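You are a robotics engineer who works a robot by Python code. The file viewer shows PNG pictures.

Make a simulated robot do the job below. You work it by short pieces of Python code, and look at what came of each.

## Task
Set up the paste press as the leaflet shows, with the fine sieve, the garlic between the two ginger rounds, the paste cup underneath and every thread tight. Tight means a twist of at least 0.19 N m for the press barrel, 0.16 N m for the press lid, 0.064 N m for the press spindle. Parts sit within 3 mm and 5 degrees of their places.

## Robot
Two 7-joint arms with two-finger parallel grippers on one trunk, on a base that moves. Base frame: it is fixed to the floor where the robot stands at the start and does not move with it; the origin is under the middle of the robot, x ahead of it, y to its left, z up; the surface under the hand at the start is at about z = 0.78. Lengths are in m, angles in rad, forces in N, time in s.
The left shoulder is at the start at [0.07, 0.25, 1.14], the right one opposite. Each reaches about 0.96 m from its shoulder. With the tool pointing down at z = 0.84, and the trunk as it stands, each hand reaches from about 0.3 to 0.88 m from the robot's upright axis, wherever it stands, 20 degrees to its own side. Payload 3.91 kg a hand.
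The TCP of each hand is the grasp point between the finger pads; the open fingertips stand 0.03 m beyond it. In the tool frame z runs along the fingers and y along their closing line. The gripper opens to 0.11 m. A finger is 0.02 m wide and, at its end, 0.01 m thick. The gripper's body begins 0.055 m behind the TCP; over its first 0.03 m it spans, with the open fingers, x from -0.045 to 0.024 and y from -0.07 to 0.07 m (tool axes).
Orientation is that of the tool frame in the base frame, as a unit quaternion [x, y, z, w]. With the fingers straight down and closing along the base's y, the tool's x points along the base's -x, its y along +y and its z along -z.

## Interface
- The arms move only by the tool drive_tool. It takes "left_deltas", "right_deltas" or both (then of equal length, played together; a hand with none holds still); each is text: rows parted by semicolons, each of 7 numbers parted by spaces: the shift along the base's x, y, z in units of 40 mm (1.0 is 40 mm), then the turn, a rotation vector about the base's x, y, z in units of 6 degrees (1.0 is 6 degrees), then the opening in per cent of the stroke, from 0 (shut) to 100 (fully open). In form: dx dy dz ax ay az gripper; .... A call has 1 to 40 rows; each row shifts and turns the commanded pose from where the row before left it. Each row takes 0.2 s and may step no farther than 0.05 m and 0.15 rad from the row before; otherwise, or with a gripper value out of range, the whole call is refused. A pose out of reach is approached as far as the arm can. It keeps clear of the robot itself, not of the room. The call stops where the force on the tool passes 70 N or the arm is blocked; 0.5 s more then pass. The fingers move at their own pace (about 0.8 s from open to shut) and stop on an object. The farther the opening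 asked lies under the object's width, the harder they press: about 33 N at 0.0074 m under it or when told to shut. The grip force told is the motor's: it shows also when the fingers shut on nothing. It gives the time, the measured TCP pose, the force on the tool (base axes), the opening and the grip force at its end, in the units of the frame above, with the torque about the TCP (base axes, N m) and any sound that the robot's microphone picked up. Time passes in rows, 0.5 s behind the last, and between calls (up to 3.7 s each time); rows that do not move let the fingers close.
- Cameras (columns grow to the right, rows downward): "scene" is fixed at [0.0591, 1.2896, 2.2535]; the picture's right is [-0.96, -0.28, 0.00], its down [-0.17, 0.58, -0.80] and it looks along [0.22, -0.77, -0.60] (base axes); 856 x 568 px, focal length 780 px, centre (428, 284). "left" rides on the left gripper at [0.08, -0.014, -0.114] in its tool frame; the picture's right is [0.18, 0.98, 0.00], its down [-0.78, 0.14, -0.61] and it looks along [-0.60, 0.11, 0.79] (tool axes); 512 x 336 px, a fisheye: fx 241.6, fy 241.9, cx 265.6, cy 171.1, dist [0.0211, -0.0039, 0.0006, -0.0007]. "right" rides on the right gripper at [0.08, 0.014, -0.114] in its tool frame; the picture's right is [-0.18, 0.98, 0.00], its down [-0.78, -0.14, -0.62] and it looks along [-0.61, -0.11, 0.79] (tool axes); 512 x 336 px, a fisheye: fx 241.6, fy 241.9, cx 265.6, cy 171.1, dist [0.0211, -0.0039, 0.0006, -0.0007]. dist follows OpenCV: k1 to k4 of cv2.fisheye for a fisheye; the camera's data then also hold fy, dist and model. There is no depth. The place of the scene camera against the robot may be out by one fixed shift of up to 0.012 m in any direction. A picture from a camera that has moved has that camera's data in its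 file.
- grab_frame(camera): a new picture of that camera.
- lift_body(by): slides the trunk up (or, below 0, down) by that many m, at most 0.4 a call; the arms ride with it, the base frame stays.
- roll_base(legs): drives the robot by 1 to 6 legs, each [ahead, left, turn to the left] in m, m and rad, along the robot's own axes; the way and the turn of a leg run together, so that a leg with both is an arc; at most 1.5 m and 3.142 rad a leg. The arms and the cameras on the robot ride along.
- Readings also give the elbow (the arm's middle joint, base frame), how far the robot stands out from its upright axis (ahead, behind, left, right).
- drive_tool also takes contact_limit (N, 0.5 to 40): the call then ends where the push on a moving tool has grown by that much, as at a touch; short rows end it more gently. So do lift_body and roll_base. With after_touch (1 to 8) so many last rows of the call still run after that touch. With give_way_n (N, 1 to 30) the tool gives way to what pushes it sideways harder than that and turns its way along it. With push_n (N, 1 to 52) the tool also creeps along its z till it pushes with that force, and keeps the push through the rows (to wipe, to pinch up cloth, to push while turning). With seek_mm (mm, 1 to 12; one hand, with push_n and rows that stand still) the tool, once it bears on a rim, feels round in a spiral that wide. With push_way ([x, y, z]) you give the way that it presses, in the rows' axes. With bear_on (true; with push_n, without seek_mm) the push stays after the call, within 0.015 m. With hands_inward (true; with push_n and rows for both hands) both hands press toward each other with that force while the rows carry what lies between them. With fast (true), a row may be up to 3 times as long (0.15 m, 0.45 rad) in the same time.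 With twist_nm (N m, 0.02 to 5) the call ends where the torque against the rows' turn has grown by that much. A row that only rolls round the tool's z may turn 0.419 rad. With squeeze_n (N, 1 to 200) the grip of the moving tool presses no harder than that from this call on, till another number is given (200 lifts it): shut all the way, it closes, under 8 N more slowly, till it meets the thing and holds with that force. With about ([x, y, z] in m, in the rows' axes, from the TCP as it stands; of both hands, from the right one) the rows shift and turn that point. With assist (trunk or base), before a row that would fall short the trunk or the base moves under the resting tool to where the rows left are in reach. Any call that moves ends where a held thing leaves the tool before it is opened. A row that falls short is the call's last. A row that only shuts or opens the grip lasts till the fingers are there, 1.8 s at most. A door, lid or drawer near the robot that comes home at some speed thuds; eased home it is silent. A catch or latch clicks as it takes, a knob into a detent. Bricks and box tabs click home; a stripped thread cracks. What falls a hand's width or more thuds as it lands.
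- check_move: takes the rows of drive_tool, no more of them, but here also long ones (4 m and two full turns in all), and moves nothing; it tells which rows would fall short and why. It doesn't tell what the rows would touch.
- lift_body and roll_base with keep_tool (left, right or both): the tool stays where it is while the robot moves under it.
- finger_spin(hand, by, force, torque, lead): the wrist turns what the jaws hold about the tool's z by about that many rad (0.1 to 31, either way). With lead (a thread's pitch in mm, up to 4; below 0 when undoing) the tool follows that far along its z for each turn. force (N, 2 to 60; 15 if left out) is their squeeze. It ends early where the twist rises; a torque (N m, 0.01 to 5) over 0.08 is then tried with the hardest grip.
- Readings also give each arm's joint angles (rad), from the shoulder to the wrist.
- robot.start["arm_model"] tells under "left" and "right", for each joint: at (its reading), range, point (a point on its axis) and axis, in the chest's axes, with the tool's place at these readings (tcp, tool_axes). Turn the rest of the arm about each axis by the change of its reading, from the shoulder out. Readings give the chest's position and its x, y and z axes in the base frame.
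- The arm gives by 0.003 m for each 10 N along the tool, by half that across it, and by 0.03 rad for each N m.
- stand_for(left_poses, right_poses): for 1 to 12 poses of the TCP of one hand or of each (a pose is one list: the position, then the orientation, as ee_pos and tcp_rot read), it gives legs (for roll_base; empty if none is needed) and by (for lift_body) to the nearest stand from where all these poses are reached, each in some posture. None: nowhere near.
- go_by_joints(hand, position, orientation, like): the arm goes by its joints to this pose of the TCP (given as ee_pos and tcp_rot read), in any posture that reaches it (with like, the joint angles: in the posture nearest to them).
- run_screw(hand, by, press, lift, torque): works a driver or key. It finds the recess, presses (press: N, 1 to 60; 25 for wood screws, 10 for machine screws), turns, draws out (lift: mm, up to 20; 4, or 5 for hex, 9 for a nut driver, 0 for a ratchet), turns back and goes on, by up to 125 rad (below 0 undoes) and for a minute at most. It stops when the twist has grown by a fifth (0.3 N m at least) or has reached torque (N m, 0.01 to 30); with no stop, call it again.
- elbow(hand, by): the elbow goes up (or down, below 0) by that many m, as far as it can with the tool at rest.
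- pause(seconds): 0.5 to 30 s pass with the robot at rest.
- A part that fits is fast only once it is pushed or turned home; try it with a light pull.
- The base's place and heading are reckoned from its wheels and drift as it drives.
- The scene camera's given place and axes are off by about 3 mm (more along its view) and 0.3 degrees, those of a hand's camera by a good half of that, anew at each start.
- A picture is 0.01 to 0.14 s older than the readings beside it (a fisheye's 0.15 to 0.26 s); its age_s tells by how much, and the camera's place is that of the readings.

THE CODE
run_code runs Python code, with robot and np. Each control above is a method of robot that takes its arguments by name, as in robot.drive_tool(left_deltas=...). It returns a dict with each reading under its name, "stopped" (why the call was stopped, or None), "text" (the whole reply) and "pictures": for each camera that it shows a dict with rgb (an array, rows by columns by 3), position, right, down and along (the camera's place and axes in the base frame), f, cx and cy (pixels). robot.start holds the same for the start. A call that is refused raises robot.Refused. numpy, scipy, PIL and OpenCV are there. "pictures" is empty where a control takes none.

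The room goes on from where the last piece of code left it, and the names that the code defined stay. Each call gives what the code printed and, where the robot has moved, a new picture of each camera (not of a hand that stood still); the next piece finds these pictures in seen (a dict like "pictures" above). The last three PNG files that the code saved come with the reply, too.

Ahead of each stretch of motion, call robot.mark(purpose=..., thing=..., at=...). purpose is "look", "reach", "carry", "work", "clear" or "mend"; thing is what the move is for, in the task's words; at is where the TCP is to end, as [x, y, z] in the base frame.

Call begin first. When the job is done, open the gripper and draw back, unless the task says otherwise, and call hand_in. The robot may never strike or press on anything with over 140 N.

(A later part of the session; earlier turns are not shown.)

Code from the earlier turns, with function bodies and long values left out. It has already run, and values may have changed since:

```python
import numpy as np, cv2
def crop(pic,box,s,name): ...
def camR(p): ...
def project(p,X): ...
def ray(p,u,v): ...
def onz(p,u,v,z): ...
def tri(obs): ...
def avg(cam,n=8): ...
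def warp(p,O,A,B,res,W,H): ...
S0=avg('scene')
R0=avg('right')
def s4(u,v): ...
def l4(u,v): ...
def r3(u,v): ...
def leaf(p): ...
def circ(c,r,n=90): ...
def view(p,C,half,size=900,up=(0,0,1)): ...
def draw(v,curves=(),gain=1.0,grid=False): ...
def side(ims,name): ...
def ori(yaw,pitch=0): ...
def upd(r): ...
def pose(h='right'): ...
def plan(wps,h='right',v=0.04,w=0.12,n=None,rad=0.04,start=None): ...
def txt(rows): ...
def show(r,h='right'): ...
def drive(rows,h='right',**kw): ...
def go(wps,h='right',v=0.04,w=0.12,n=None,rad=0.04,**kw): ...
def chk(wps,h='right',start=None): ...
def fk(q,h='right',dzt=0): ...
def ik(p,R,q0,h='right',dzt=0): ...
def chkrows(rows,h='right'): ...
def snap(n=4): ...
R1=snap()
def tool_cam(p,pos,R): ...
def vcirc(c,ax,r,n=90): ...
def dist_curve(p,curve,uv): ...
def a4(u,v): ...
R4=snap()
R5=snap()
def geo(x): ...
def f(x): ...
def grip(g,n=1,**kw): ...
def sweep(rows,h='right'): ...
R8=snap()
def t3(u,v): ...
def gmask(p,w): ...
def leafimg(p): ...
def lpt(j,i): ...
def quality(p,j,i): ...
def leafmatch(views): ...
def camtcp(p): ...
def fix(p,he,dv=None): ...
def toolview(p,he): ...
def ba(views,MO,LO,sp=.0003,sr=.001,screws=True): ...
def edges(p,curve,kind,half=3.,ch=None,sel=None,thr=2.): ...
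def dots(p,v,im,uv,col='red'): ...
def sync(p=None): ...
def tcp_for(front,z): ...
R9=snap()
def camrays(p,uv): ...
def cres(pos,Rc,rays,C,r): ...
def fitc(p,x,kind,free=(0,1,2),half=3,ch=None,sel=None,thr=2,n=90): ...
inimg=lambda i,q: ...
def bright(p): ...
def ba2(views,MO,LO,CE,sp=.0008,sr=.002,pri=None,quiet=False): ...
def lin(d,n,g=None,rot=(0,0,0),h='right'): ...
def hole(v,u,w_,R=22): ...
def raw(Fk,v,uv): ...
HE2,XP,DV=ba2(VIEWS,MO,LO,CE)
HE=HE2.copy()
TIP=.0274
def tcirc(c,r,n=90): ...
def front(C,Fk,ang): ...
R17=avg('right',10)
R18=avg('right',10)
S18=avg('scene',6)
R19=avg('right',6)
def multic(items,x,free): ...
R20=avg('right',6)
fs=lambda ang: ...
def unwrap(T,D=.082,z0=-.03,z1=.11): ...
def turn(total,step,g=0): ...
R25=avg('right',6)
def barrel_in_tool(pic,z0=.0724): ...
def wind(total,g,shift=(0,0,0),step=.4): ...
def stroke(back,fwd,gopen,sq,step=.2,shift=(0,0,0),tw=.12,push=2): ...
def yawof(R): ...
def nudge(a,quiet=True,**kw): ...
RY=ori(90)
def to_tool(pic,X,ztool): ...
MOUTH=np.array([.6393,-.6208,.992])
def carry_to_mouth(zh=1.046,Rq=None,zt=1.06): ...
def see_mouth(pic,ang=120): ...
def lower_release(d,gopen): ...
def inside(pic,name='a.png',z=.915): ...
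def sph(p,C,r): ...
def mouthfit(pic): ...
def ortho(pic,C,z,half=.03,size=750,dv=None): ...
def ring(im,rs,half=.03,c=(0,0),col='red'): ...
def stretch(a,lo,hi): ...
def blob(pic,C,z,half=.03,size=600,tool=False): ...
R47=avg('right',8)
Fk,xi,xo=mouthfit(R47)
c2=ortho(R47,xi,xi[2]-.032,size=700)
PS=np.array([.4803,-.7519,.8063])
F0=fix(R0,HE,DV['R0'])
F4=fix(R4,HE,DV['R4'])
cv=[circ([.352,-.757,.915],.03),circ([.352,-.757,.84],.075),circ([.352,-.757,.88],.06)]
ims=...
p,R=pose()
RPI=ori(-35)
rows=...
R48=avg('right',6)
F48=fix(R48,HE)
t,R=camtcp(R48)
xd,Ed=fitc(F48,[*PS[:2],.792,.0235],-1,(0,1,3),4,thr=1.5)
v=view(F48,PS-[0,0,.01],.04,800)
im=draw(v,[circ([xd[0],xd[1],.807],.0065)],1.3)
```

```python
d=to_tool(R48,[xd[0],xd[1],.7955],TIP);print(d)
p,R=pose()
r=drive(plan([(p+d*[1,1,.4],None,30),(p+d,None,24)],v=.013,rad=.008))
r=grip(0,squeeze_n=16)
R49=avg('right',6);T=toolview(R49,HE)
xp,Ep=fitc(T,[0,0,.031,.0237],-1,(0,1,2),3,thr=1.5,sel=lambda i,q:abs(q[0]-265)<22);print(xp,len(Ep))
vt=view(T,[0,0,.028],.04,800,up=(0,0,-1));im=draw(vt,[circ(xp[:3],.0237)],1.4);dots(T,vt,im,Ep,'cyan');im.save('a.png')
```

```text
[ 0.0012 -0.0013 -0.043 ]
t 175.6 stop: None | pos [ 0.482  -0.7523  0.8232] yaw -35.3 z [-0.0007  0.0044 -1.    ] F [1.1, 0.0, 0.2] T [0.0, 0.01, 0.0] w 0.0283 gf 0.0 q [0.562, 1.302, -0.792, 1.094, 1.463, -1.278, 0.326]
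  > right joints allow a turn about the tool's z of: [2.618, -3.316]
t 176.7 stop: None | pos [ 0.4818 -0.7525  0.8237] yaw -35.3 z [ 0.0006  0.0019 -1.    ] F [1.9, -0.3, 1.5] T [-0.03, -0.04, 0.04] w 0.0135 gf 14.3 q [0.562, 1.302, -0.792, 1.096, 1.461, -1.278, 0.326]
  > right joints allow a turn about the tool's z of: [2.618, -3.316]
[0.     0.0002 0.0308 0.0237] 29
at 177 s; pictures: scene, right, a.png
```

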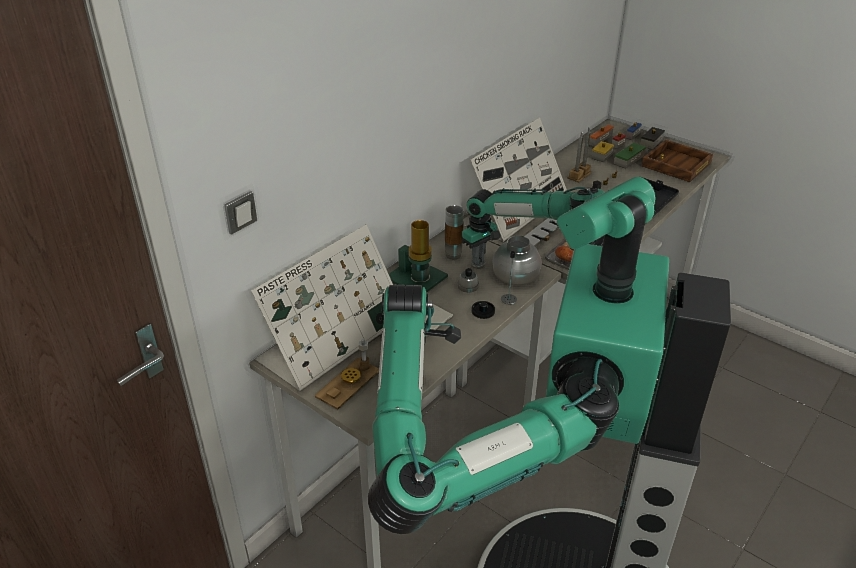

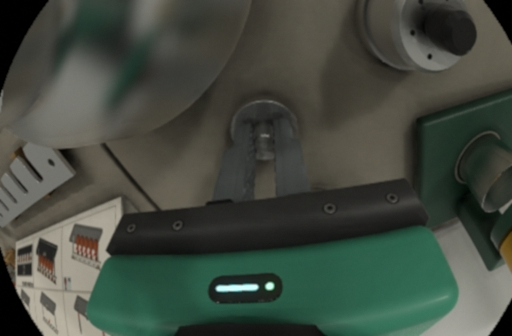

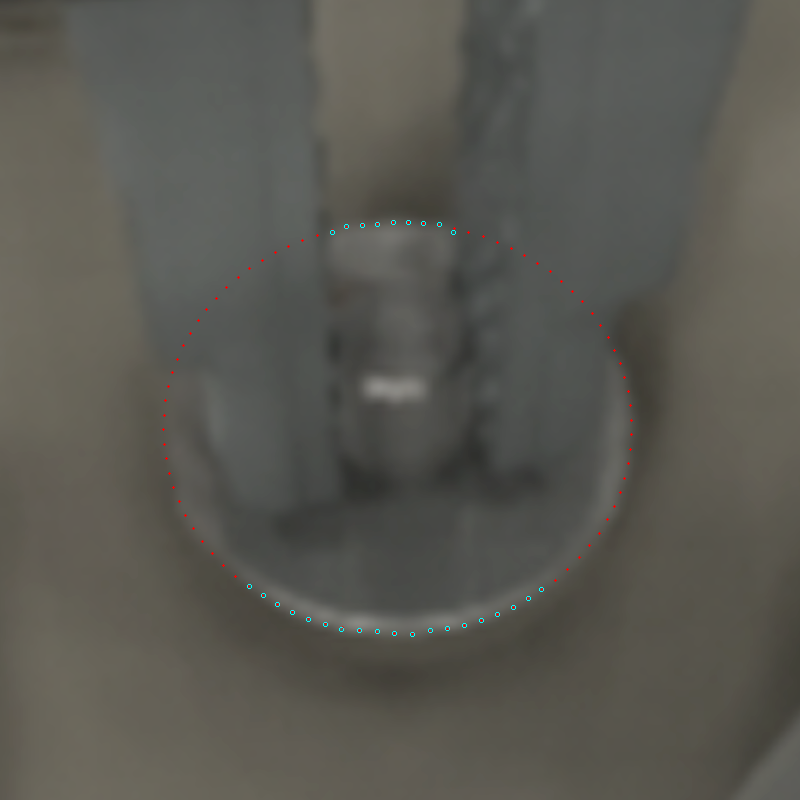

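```python
p,R=pose();robot.mark(purpose='carry',thing='press piston',at=[.639,-.621,1.001])
u=(p-MOUTH)[:2];u/=np.linalg.norm(u)
rows=plan([(np.r_[p[:2],1.02],None,0),(np.r_[MOUTH[:2]+u*.07,1.062],ori(-25),0),(np.r_[MOUTH[:2],1.06],ori(-25),0),(np.r_[MOUTH[:2],1.041],ori(-25),0)],rad=.04)
chkrows(rows);r=drive(rows)
R50=avg('right',10);T=toolview(R50,HE);t,R=camtcp(R50)
xp2,Ep=fitc(T,[0,0,.031,.0237],-1,(0,1,2),2,thr=1.5,sel=lambda i,q:abs(q[0]-265)<30);print(xp2,len(Ep))
Fk,xi,Ei,xo,Eo=see_mouth(R50,60);print(xi,len(Ei),xo,len(Eo),'piston',t+R.apply(xp[:3]),t,R.as_matrix()[:,2])
pw=t+R.apply(xp[:3]);v=view(Fk,MOUTH+[0,0,.005],.04,1100)
im=draw(v,[circ(xi[:3],.027),circ(xi[:3],.0244),circ(pw,.0237),circ(pw-[0,0,.01],.0237)],1.6);dots(Fk,v,im,Ei,'white');im.save('a.png')
```

```text
every row is in reach
t 179.7 stop: None | pos [ 0.6391 -0.6216  1.0405] yaw -25.0 z [ 0.003  -0.0048 -1.    ] F [0.2, -0.6, -0.9] T [-0.01, 0.0, 0.0] w 0.0131 gf 14.0 q [1.11, 1.0, -0.703, 1.114, 1.122, -1.859, 0.375]
  > right joints allow a turn about the tool's z of: [2.618, -3.316]
[0.0058 0.0008 0.0159 0.0237] 23
[ 0.6396 -0.6212  0.992   0.0244] 21 [ 0.6392 -0.6214  0.9046  0.035 ] 50 piston [ 0.6397 -0.6222  1.0073] [ 0.6396 -0.6222  1.0381] [ 0.0007 -0.0061 -1.    ]
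at 180 s; pictures: scene, right, a.png
```

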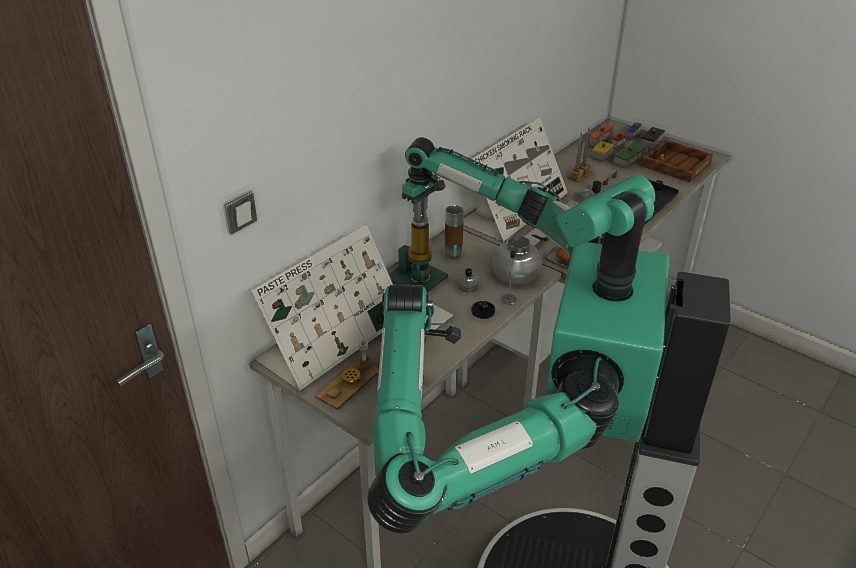

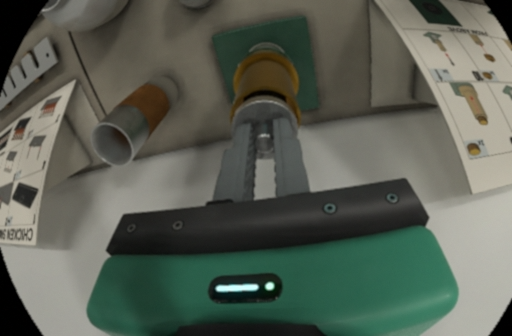

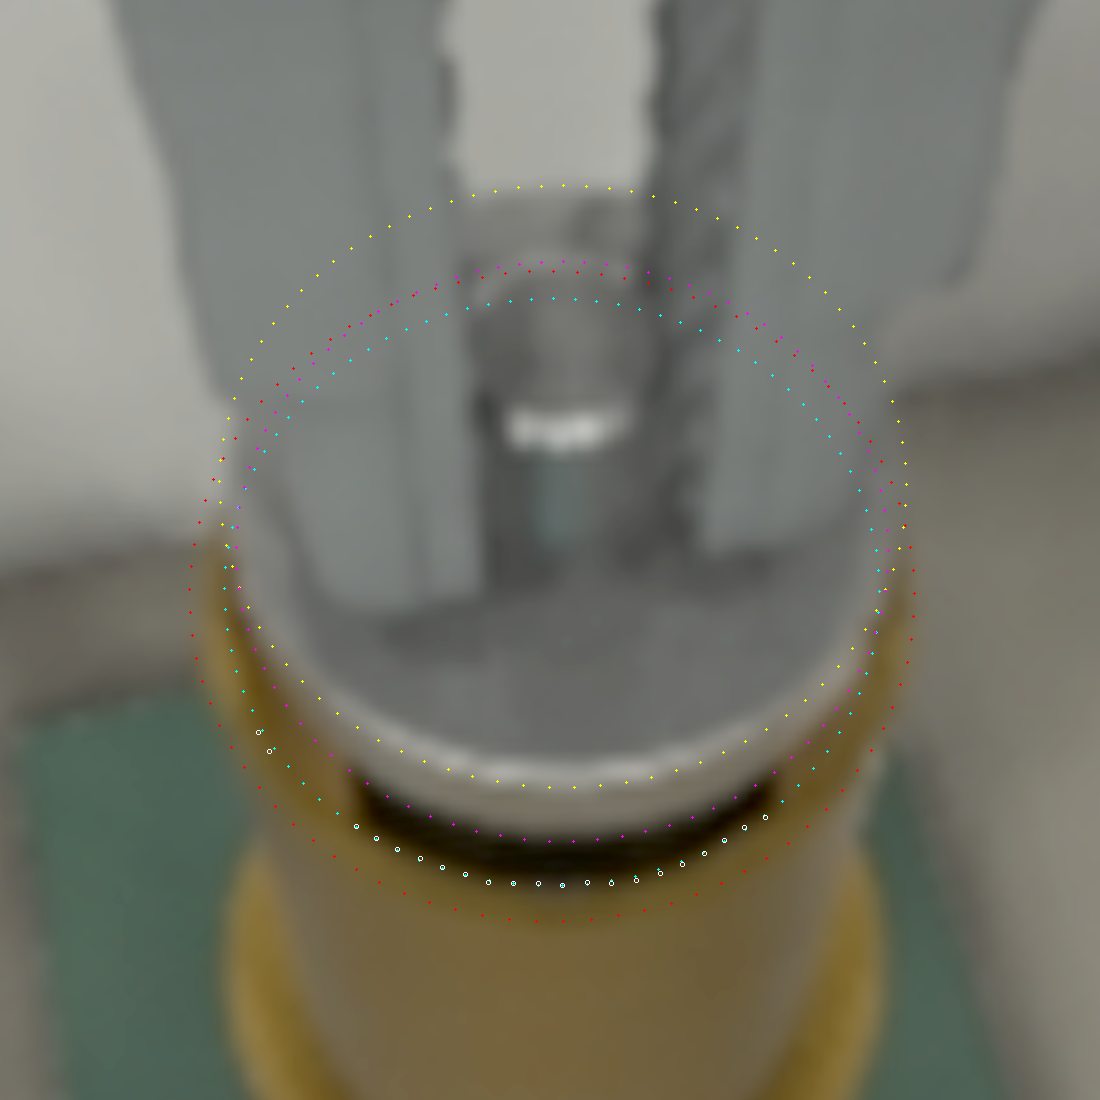

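```python
rows=np.r_[lin([.0003,.0008,-.003],1),lin([0,0,-.008],6),lin([0,0,-.021],6),lin([0,0,-.014],11)]
r=drive(rows,contact_limit=3)
R51=avg('right',8);Fk,xi,xo=mouthfit(R51);t,R=camtcp(R51);print(xi,xo,'piston bottom',t+R.apply([0,.0002,.0408]))
v=view(Fk,MOUTH,.04,900);draw(v,[],1.6).save('a.png')
```

```text
t 182.1 stop: stopped in row 9 (right hand): the force on the tool changed by as much as was asked; the commanded pose now lies on the row's line, as far along as the tool got | pos [ 0.6395 -0.6192  1.0283] yaw -25.0 z [ 0.0026 -0.0067 -1.    ] F [-0.1, 1.0, -1.2] T [-0.01, 0.02, 0.02] w 0.0131 gf 14.2 q [1.086, 1.0, -0.7, 1.121, 1.122, -1.841, 0.379]
  > right joints allow a turn about the tool's z of: [2.618, -3.316]
  > stopped in row 9 (right hand): the force on the tool changed by as much as was asked; the commanded pose now lies on the row's line, as far along as the tool got
[ 0.6351 -0.6173  1.0007  0.0244] [ 0.638  -0.6195  0.9133  0.035 ] piston bottom [ 0.6395 -0.6201  0.9885]
at 182 s; pictures: scene, right, a.png
```

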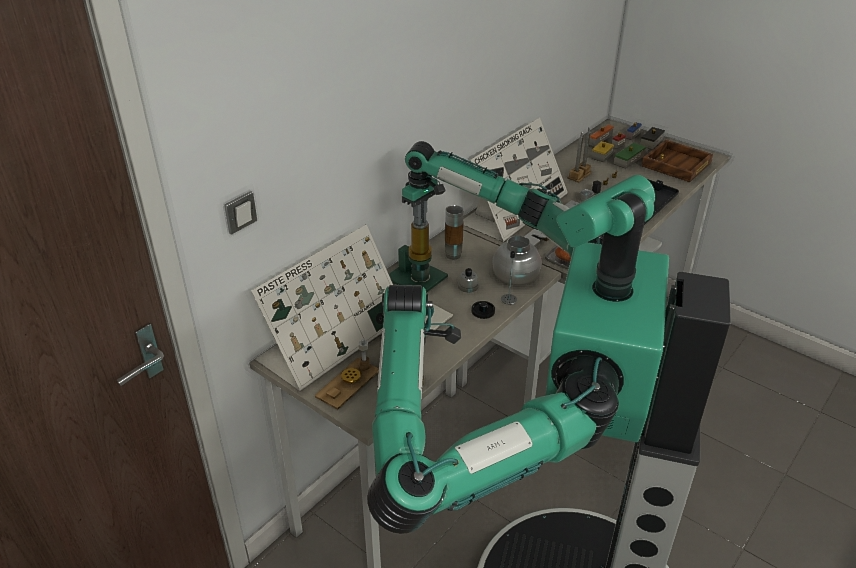

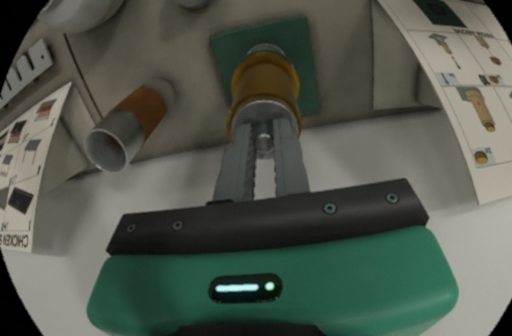

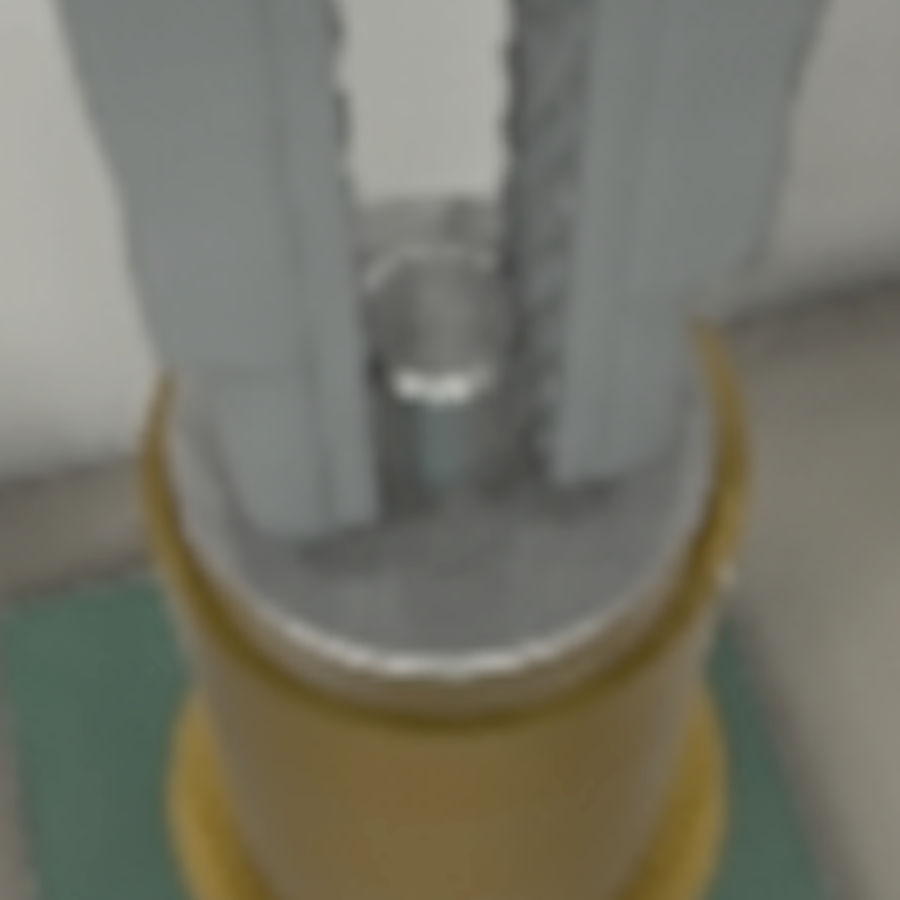

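```python
r=drive(np.r_[lin([0,0,-.02],10),lin([0,0,-.014],11)],contact_limit=3.5)
R52=avg('right',8);Fk,xi,xo=mouthfit(R52);t,R=camtcp(R52);print(xi,xo,'piston bottom',t+R.apply([0,.0002,.0408]))
v=view(Fk,MOUTH,.04,900);draw(v,[],1.6).save('a.png')
```

```text
t 183.1 stop: stopped in row 2 (right hand): the force on the tool changed by as much as was asked; the commanded pose now lies on the row's line, as far along as the tool got | pos [ 0.6394 -0.6201  1.0284] yaw -25.0 z [ 0.0046 -0.0072 -1.    ] F [2.0, -0.9, -2.3] T [-0.07, -0.07, -0.02] w 0.0131 gf 14.4 q [1.084, 1.0, -0.7, 1.121, 1.122, -1.838, 0.38]
  > right joints allow a turn about the tool's z of: [2.618, -3.316]
  > stopped in row 2 (right hand): the force on the tool changed by as much as was asked; the commanded pose now lies on the row's line, as far along as the tool got
[ 0.6368 -0.6182  1.0005  0.0244] [ 0.6383 -0.6198  0.9131  0.035 ] piston bottom [ 0.6398 -0.6211  0.9864]
at 183 s; pictures: scene, a.png
```

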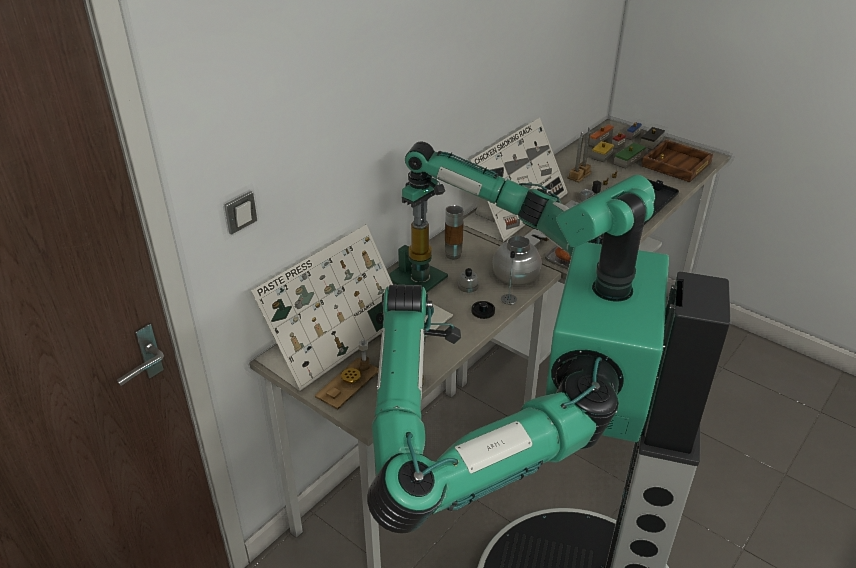

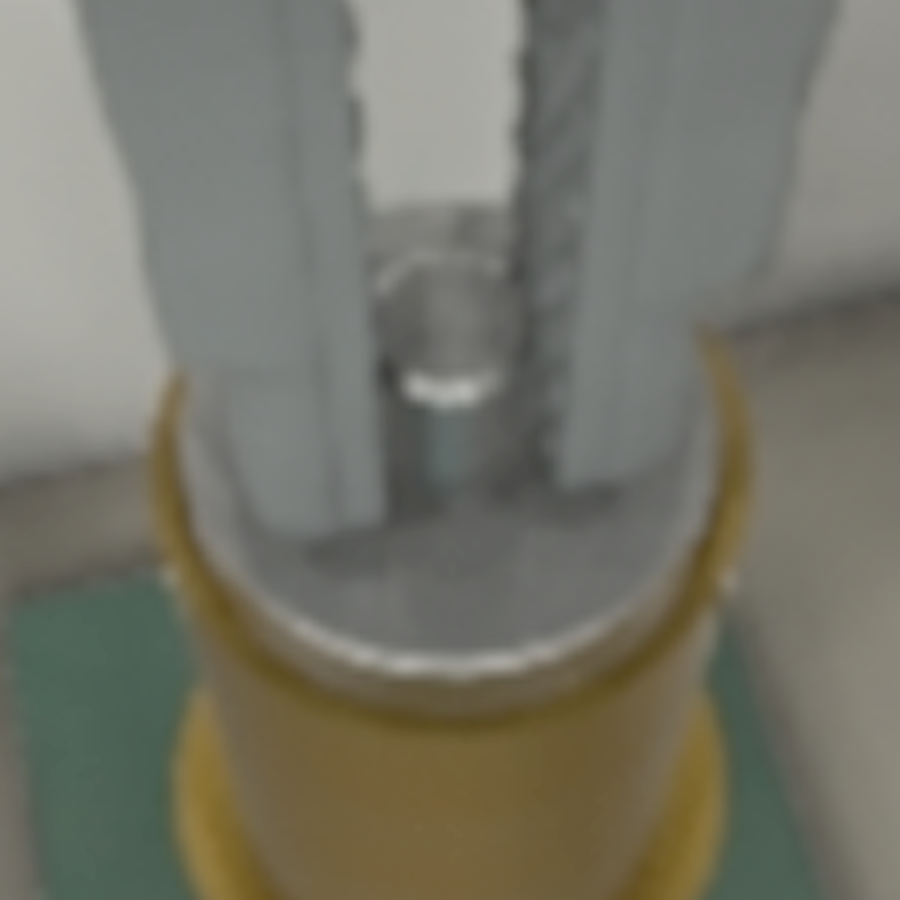

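```python
r=drive(np.r_[lin([.0004,-.0002,-.0005],1),lin([0,0,-.0025],3),lin([0,0,0],2)])
R53=avg('right',8);t,R=camtcp(R53);print('piston bottom',t+R.apply([0,.0002,.0408]))
T=toolview(R53,HE);T2=toolview(R52,HE)
side([draw(view(q,[0,0,.03],.04,700,up=(0,0,-1)),[circ(xp[:3],.0237)],1.5) for q in (T2,T)],'a.png')
```

```text
t 184.3 stop: None | pos [ 0.6389 -0.6218  1.0255] yaw -25.0 z [ 0.0046 -0.0072 -1.    ] F [1.2, -2.0, -1.3] T [-0.07, -0.05, -0.01] w 0.0131 gf 14.5 q [1.08, 1.0, -0.7, 1.119, 1.121, -1.834, 0.379]
  > right joints allow a turn about the tool's z of: [2.793, -3.316]
piston bottom [ 0.6394 -0.621   0.9832]
at 184 s; pictures: scene, a.png
```

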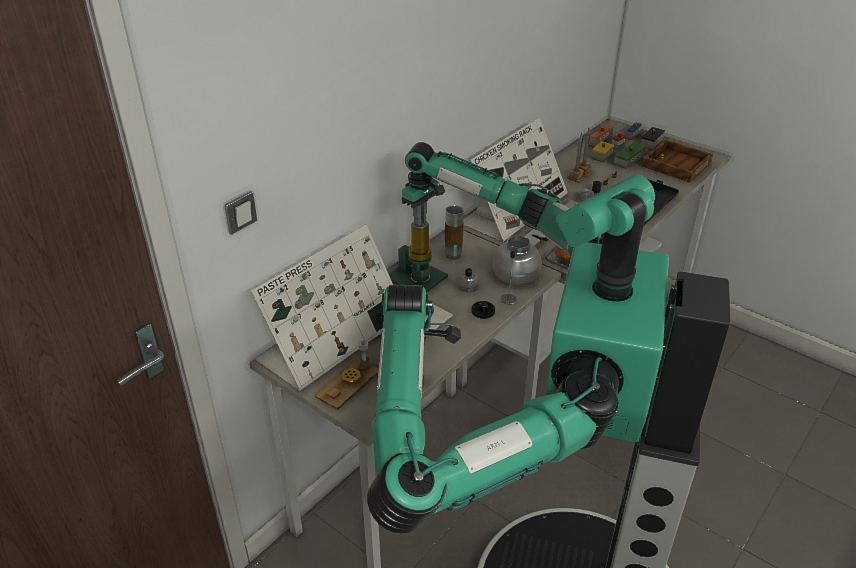

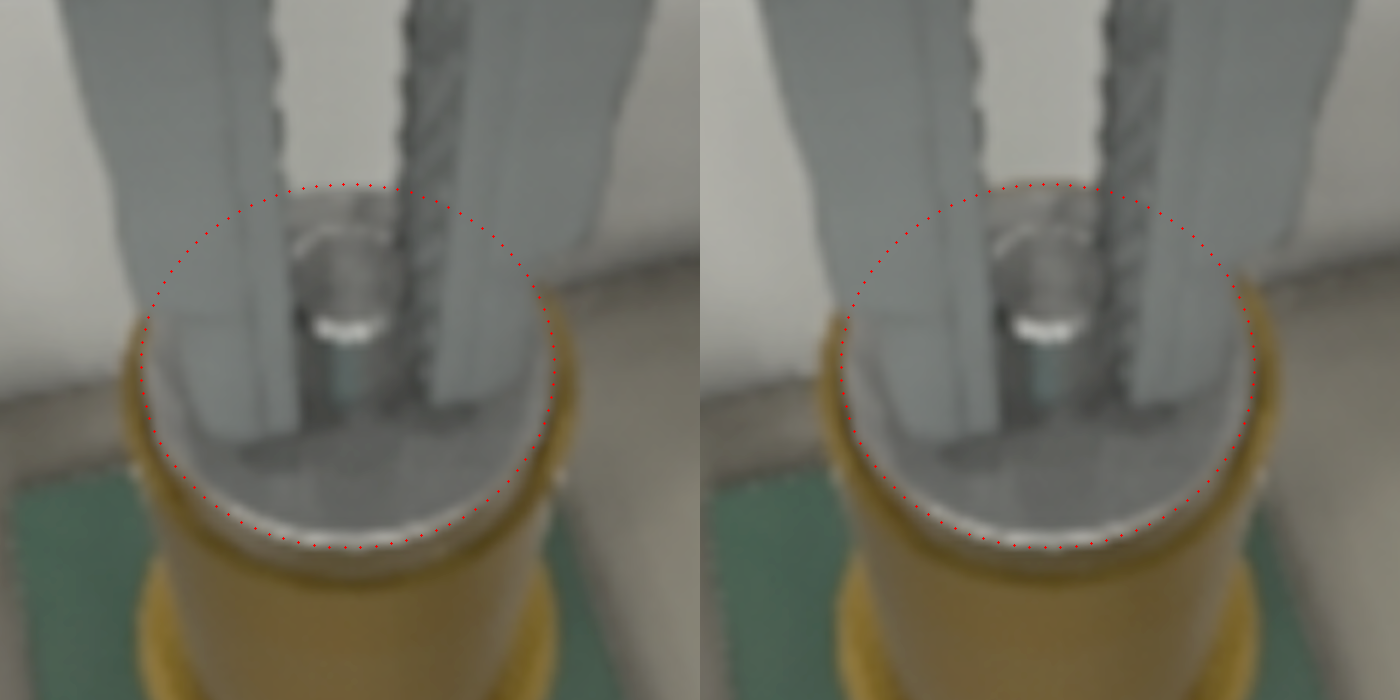

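```python
r=drive(np.r_[lin([.0003,-.0005,-.001],1),lin([0,0,-.016],7),lin([0,0,-.012],11)],contact_limit=6)
R54=avg('right',8);Fk,xi,xo=mouthfit(R54);t,R=camtcp(R54);print(xi,xo,'piston bottom',t+R.apply([0,.0002,.0408]))
v=view(Fk,MOUTH,.04,900);draw(v,[],1.6).save('a.png')
```

```text
t 188.8 stop: stopped in row 19 (right hand): the force on the tool changed by as much as was asked; the commanded pose now lies on the row's line, as far along as the tool got | pos [ 0.6408 -0.6199  1.0011] yaw -25.0 z [ 0.0026 -0.0067 -1.    ] F [-0.2, 0.3, 1.5] T [0.01, -0.03, 0.03] w 0.0131 gf 14.2 q [1.04, 0.993, -0.696, 1.108, 1.119, -1.792, 0.374]
  > right joints allow a turn about the tool's z of: [2.793, -3.316]
  > stopped in row 19 (right hand): the force on the tool changed by as much as was asked; the commanded pose now lies on the row's line, as far along as the tool got
[ 0.6378 -0.6186  0.9956  0.0244] [ 0.6382 -0.6192  0.9082  0.035 ] piston bottom [ 0.6397 -0.6202  0.9594]
at 189 s; pictures: scene, right, a.png
```

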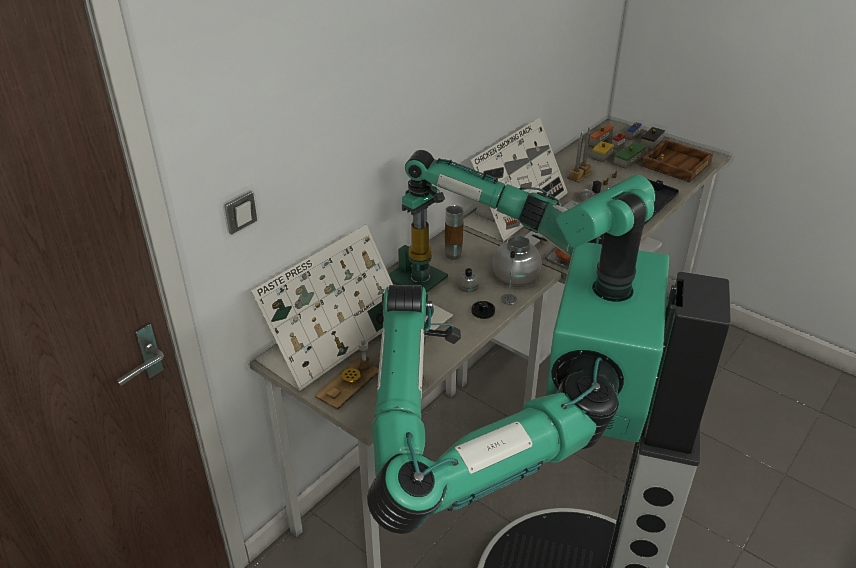

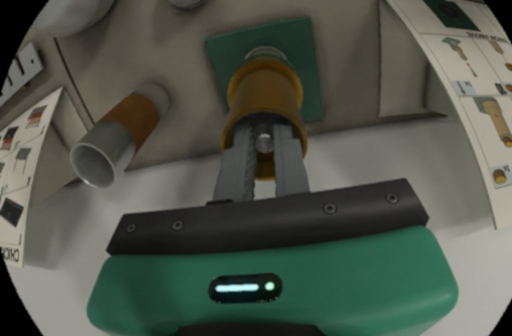

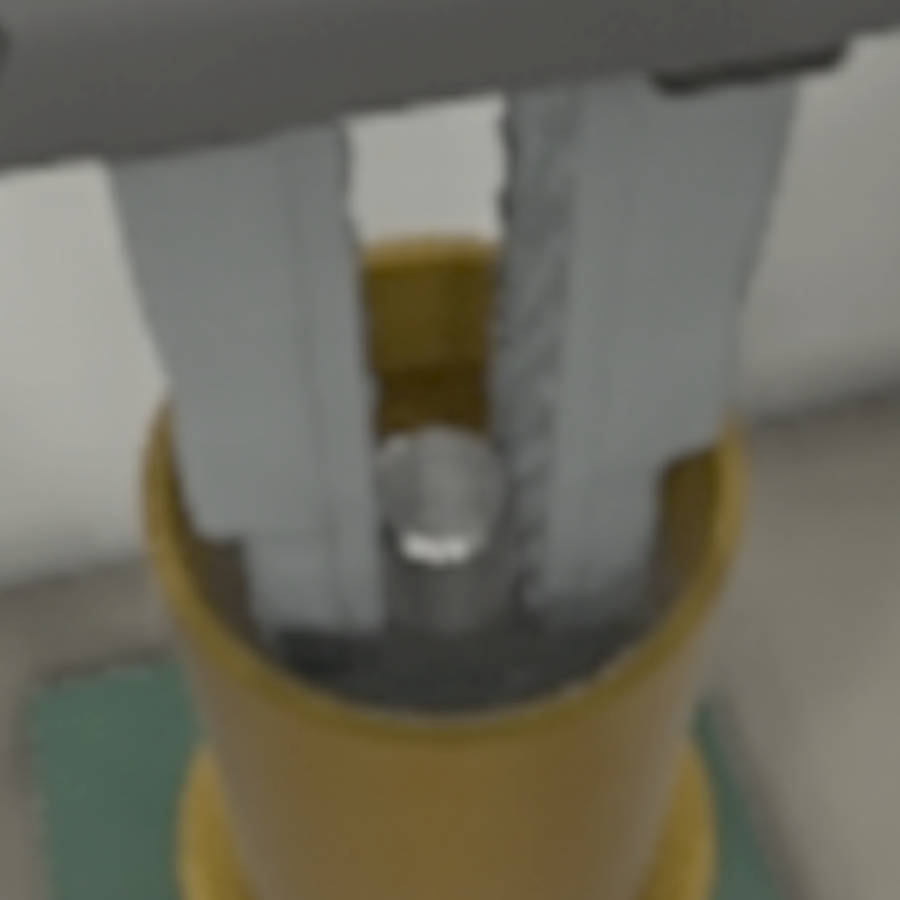

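```python
p,R=pose();robot.mark(purpose='clear',thing='press piston',at=[.64,-.621,1.045])
r=drive(np.r_[lin([0,0,0],1,17),plan([(p+[0,0,.045],None,17)],v=.02,start=(p,R,17))])
R55=avg('right',8);Fk,xi,xo=mouthfit(R55);print(xi,xo)
v=view(Fk,MOUTH-[0,0,.01],.04,700);im1=draw(v,[circ(xi[:3]-[0,0,.0226],.0237),circ(xi[:3]-[0,0,.0076],.007)],1.6)
LD=np.array([.5255,-.169,.80])
robot.mark(purpose='reach',thing='press lid',at=[.525,-.169,.815])
p,R=pose()
rows=plan([([.61,-.54,1.055],ori(0),40),([.53,-.21,.98],ori(85),80),(LD+[0,0,.12],RY,80),(LD+[0,0,.07],RY,80)],rad=.05,w=.14)
chkrows(rows);r=drive(rows)
R56=avg('right',8);F56=fix(R56,HE);print(camtcp(R56)[0])
v=view(F56,LD,.045,700);im2=draw(v,[circ(LD,.031),circ(LD+[0,0,.012],.011)],1.4);side([im1,im2],'a.png')
side([draw(view(fix(q,HE),LD,.045,500),[circ(LD,.031),circ(LD+[0,0,.012],.011),circ([*LD[:2],.782],.031)],1.4) for q in (R5,R20,R19,R25)],'b.png')
```

```text
t 190.5 stop: None | pos [ 0.6401 -0.6213  1.0439] yaw -25.0 z [ 0.0015 -0.0024 -1.    ] F [0.0, 0.9, -0.2] T [-0.02, 0.0, 0.03] w 0.018 gf 0.2 q [1.114, 0.991, -0.689, 1.107, 1.108, -1.873, 0.368]
  > right joints allow a turn about the tool's z of: [2.618, -3.316]
[ 0.6387 -0.6191  0.9967  0.0244] [ 0.6384 -0.6192  0.9093  0.035 ]
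every row is in reach
t 195.5 stop: None | pos [ 0.5258 -0.1691  0.871 ] yaw 89.8 z [ 0.0014 -0.0014 -1.    ] F [0.8, 0.3, 0.7] T [0.0, -0.02, 0.0] w 0.0872 gf 0.0 q [0.953, 0.686, -1.213, 1.887, 1.103, -1.653, -0.473]
  > right joints allow a turn about the tool's z of: [3.665, -2.618]
[ 0.5248 -0.1674  0.8694]
at 195 s; pictures: scene, right, a.png, b.png
```

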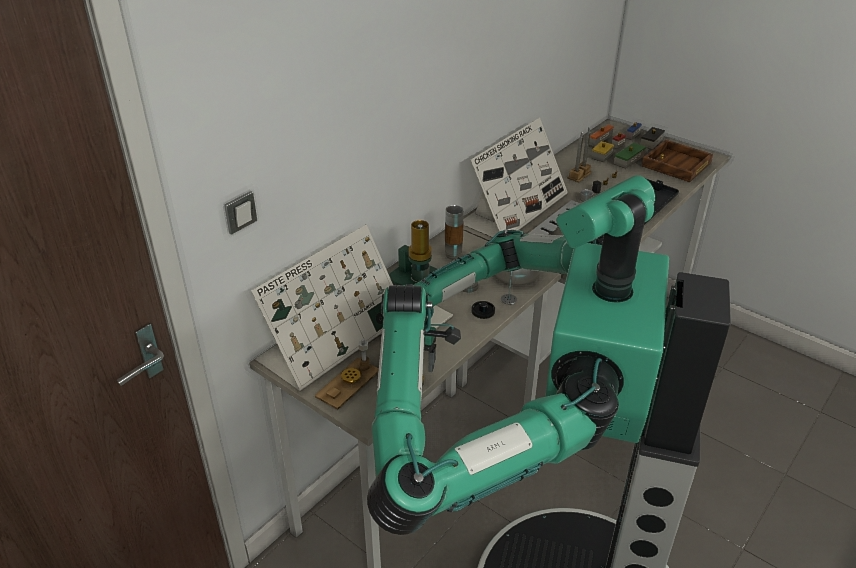

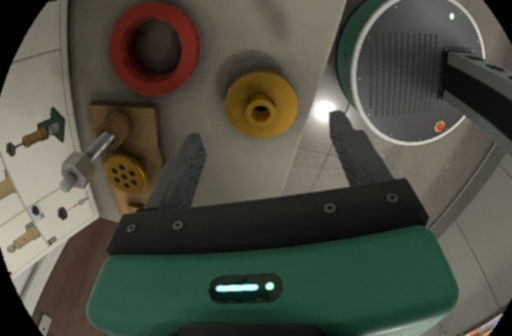

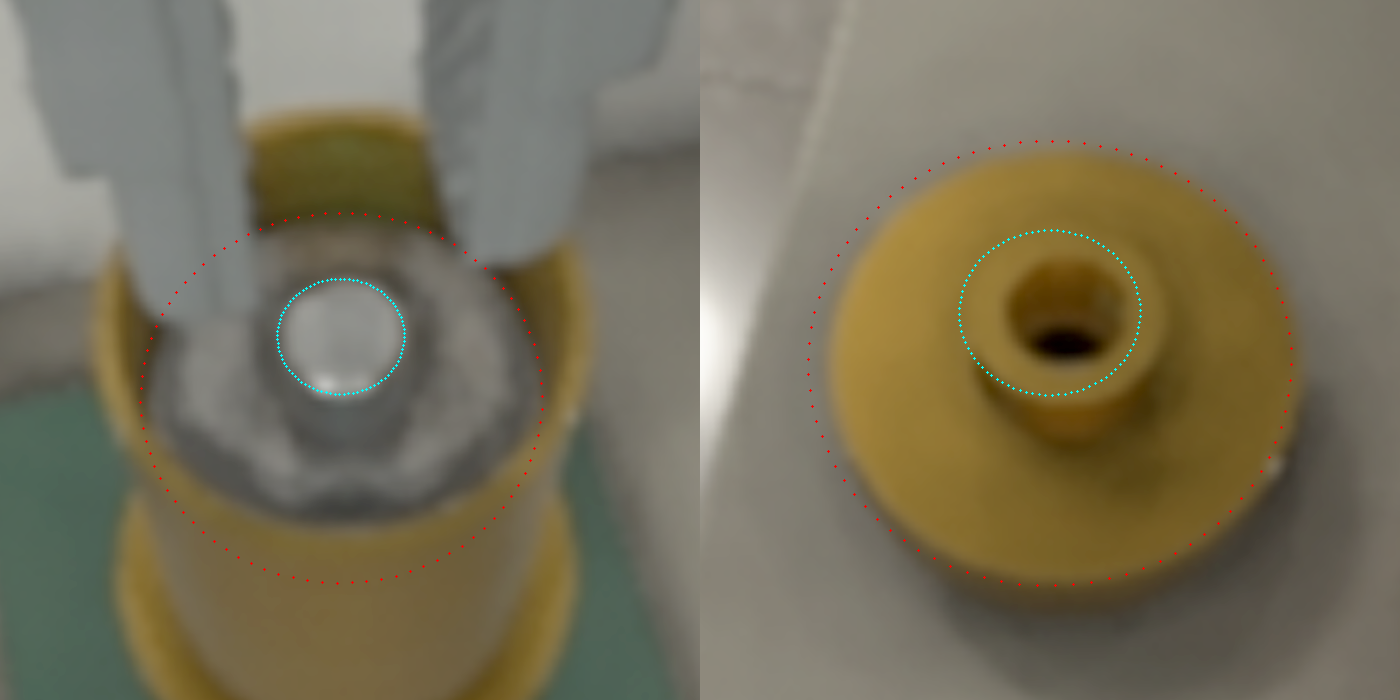

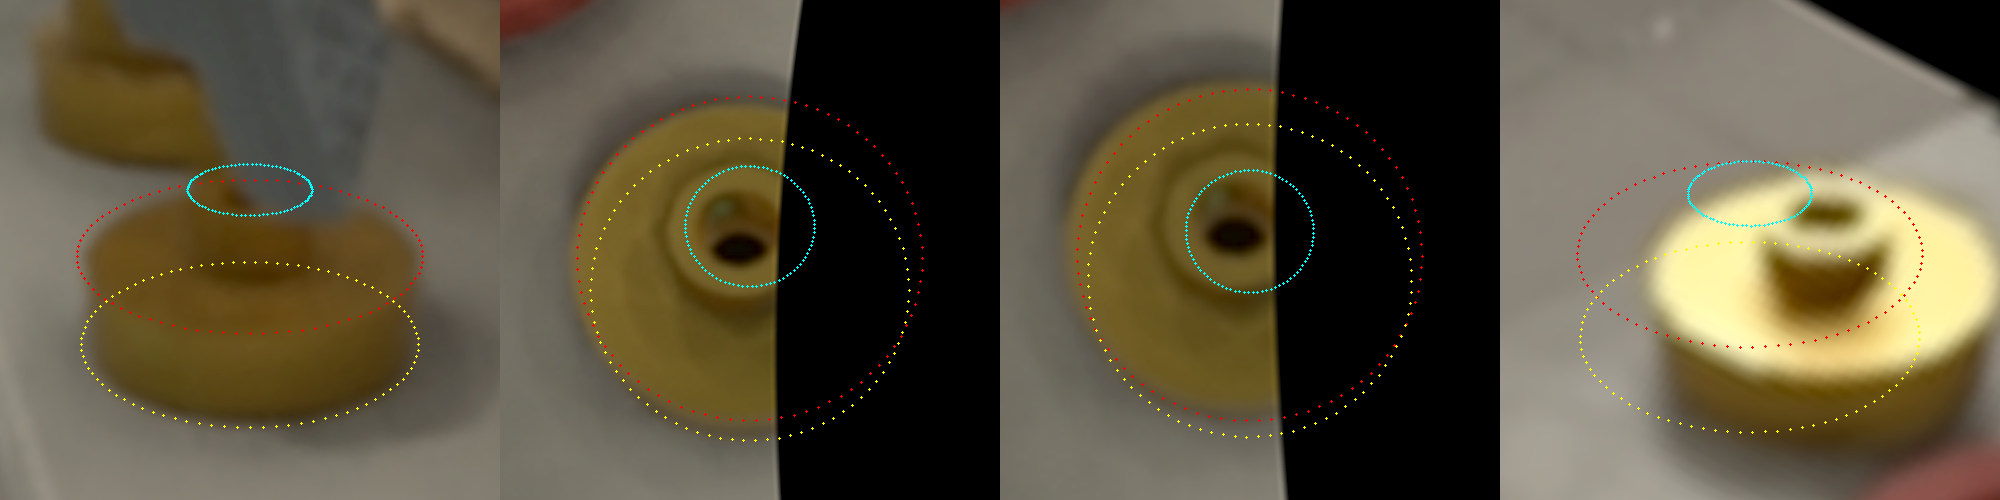

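```python
xl,El=fitc(F56,[.5275,-.170,.799,.0305],-1,(0,1,3),4,ch=(1,0,-1),thr=2);print(xl,len(El))
xh,Eh=fitc(F56,[xl[0],xl[1],.812,.0068],1,(0,1,3),2,ch=(1,1,0),thr=2);print(xh,len(Eh))
d=to_tool(R56,[xl[0],xl[1],.786],TIP);print(d)
p,R=pose()
r=drive(plan([(p+d*[1,1,.4],None,76),(p+d,None,68)],v=.015,rad=.008))
r=grip(0,squeeze_n=12)
R57=avg('right',8);T=toolview(R57,HE)
xl2,El=fitc(T,[0,0,.0144,xl[3]],-1,(0,1,2),4,ch=(1,0,-1),thr=2);print(xl2,len(El))
xh2,Eh=fitc(T,[0,0,.0014,xh[3]],1,(0,1,3),3,ch=(1,1,0),thr=2);print(xh2,len(Eh))
vt=view(T,[0,0,.015],.045,900,up=(0,0,-1));im=draw(vt,[circ(xl2[:3],xl2[3]),circ(xl2[:3]+[0,0,.016],xl2[3]),circ(xh2[:3],.012)],1.4);dots(T,vt,im,El,'white');dots(T,vt,im,Eh,'white');im.save('a.png')
```

```text
[ 0.5273 -0.1695  0.799   0.0303] 90
[ 0.5274 -0.1694  0.812   0.0072] 86
[ 0.003  -0.0013 -0.056 ]
t 196.9 stop: None | pos [ 0.5275 -0.1704  0.8146] yaw 90.2 z [-0.0042 -0.0042 -1.    ] F [0.2, 0.5, -0.5] T [0.01, -0.01, -0.04] w 0.0757 gf 0.1 q [0.888, 0.667, -1.251, 1.803, 1.033, -1.564, -0.52]
  > right joints allow a turn about the tool's z of: [4.014, -2.618]
t 198.5 stop: None | pos [ 0.5276 -0.1704  0.8148] yaw 90.2 z [-0.0014 -0.0042 -1.    ] F [-0.2, -0.5, -0.3] T [0.03, -0.06, 0.02] w 0.0608 gf 10.0 q [0.888, 0.668, -1.251, 1.805, 1.031, -1.562, -0.52]
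  > right joints allow a turn about the tool's z of: [4.014, -2.618]
[0.0002 0.0006 0.0146 0.0303] 90
[0.0006 0.0005 0.0014 0.0073] 90
at 199 s; pictures: scene, right, a.png
```

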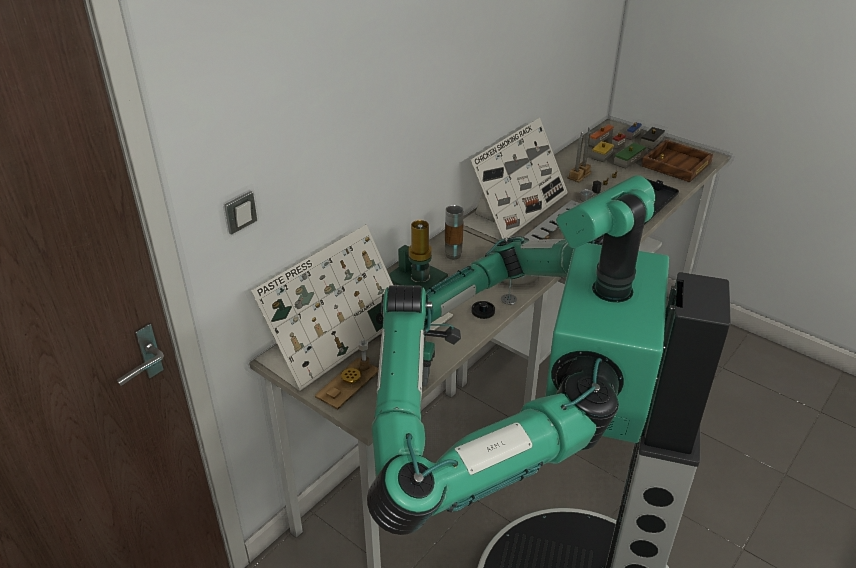

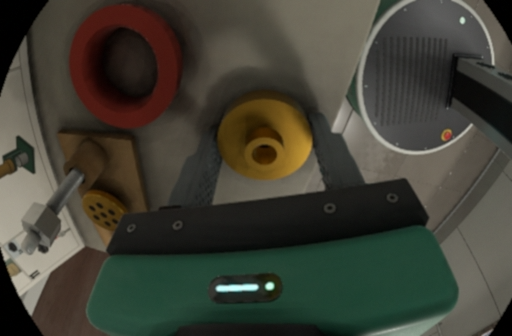

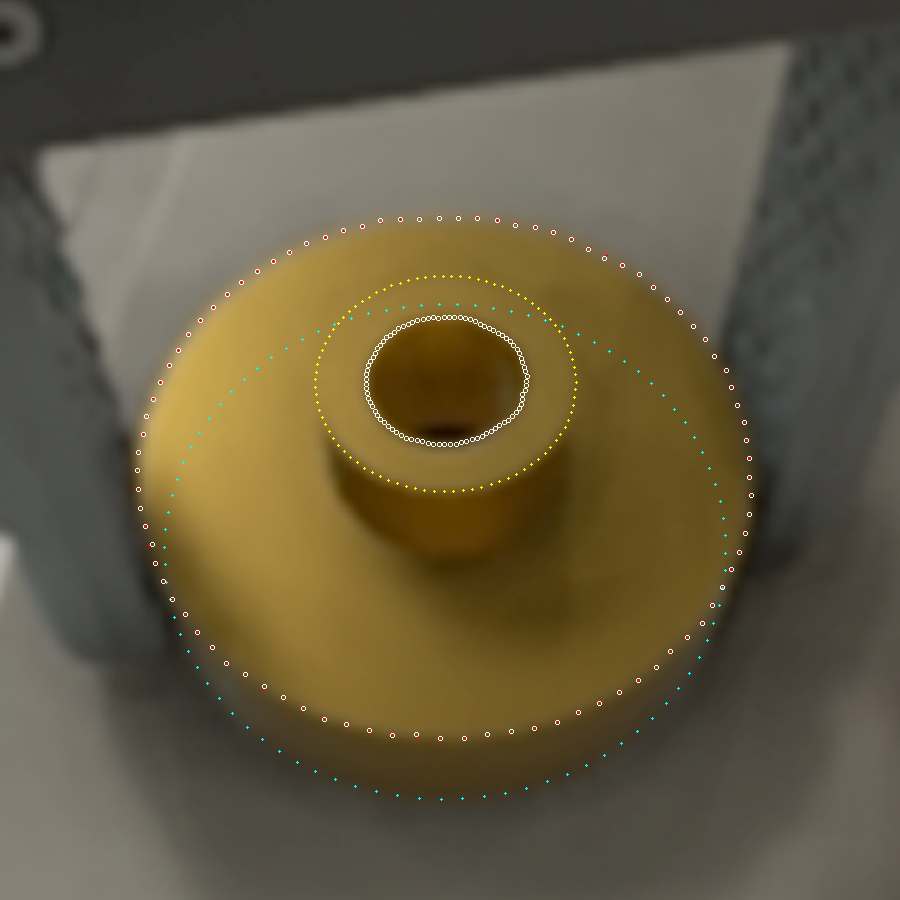

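```python
p,R=pose();robot.mark(purpose='carry',thing='press lid',at=[.640,-.621,1.02])
u=(p-MOUTH)[:2];u/=np.linalg.norm(u);RL=ori(120)
rows=plan([(np.r_[p[:2],.92],None,0),(np.r_[MOUTH[:2]+u*.17,1.05],ori(116),0),(np.r_[MOUTH[:2]+u*.045,1.052],RL,0)],rad=.05)
chkrows(rows);r=drive(rows)
R58=avg('right',8);Fk,xi,xo=mouthfit(R58);t,R=camtcp(R58)
T=toolview(R58,HE);xl3,El=fitc(T,[0,0,.0144,.0303],-1,(0,1,2),3,ch=(1,0,-1),thr=2);print(xl3,len(El))
lb=t+R.apply(xl3[:3]+[0,0,.016]);print(xi,xo,lb,R.as_matrix()[:,2])
v=view(Fk,MOUTH,.045,800);draw(v,[circ(xi[:3],.0244),circ(xi[:3],.027)],1.4).save('a.png')
```

```text
every row is in reach
t 202.3 stop: None | pos [ 0.6301 -0.5783  1.052 ] yaw 119.5 z [-0.0045  0.0003 -1.    ] F [-0.2, -0.3, -1.4] T [-0.02, 0.01, 0.01] w 0.0609 gf 10.0 q [1.265, 1.093, -1.026, 1.262, 1.353, -1.782, -1.977]
  > right joints allow a turn about the tool's z of: [5.061, -0.873]
[0.0001 0.0004 0.0149 0.0303] 87
[ 0.6394 -0.6213  0.9989  0.0244] [ 0.6399 -0.6217  0.9115  0.035 ] [ 0.6287 -0.5783  1.0206] [-0.0009  0.002  -1.    ]
at 202 s; pictures: scene, right, a.png
```

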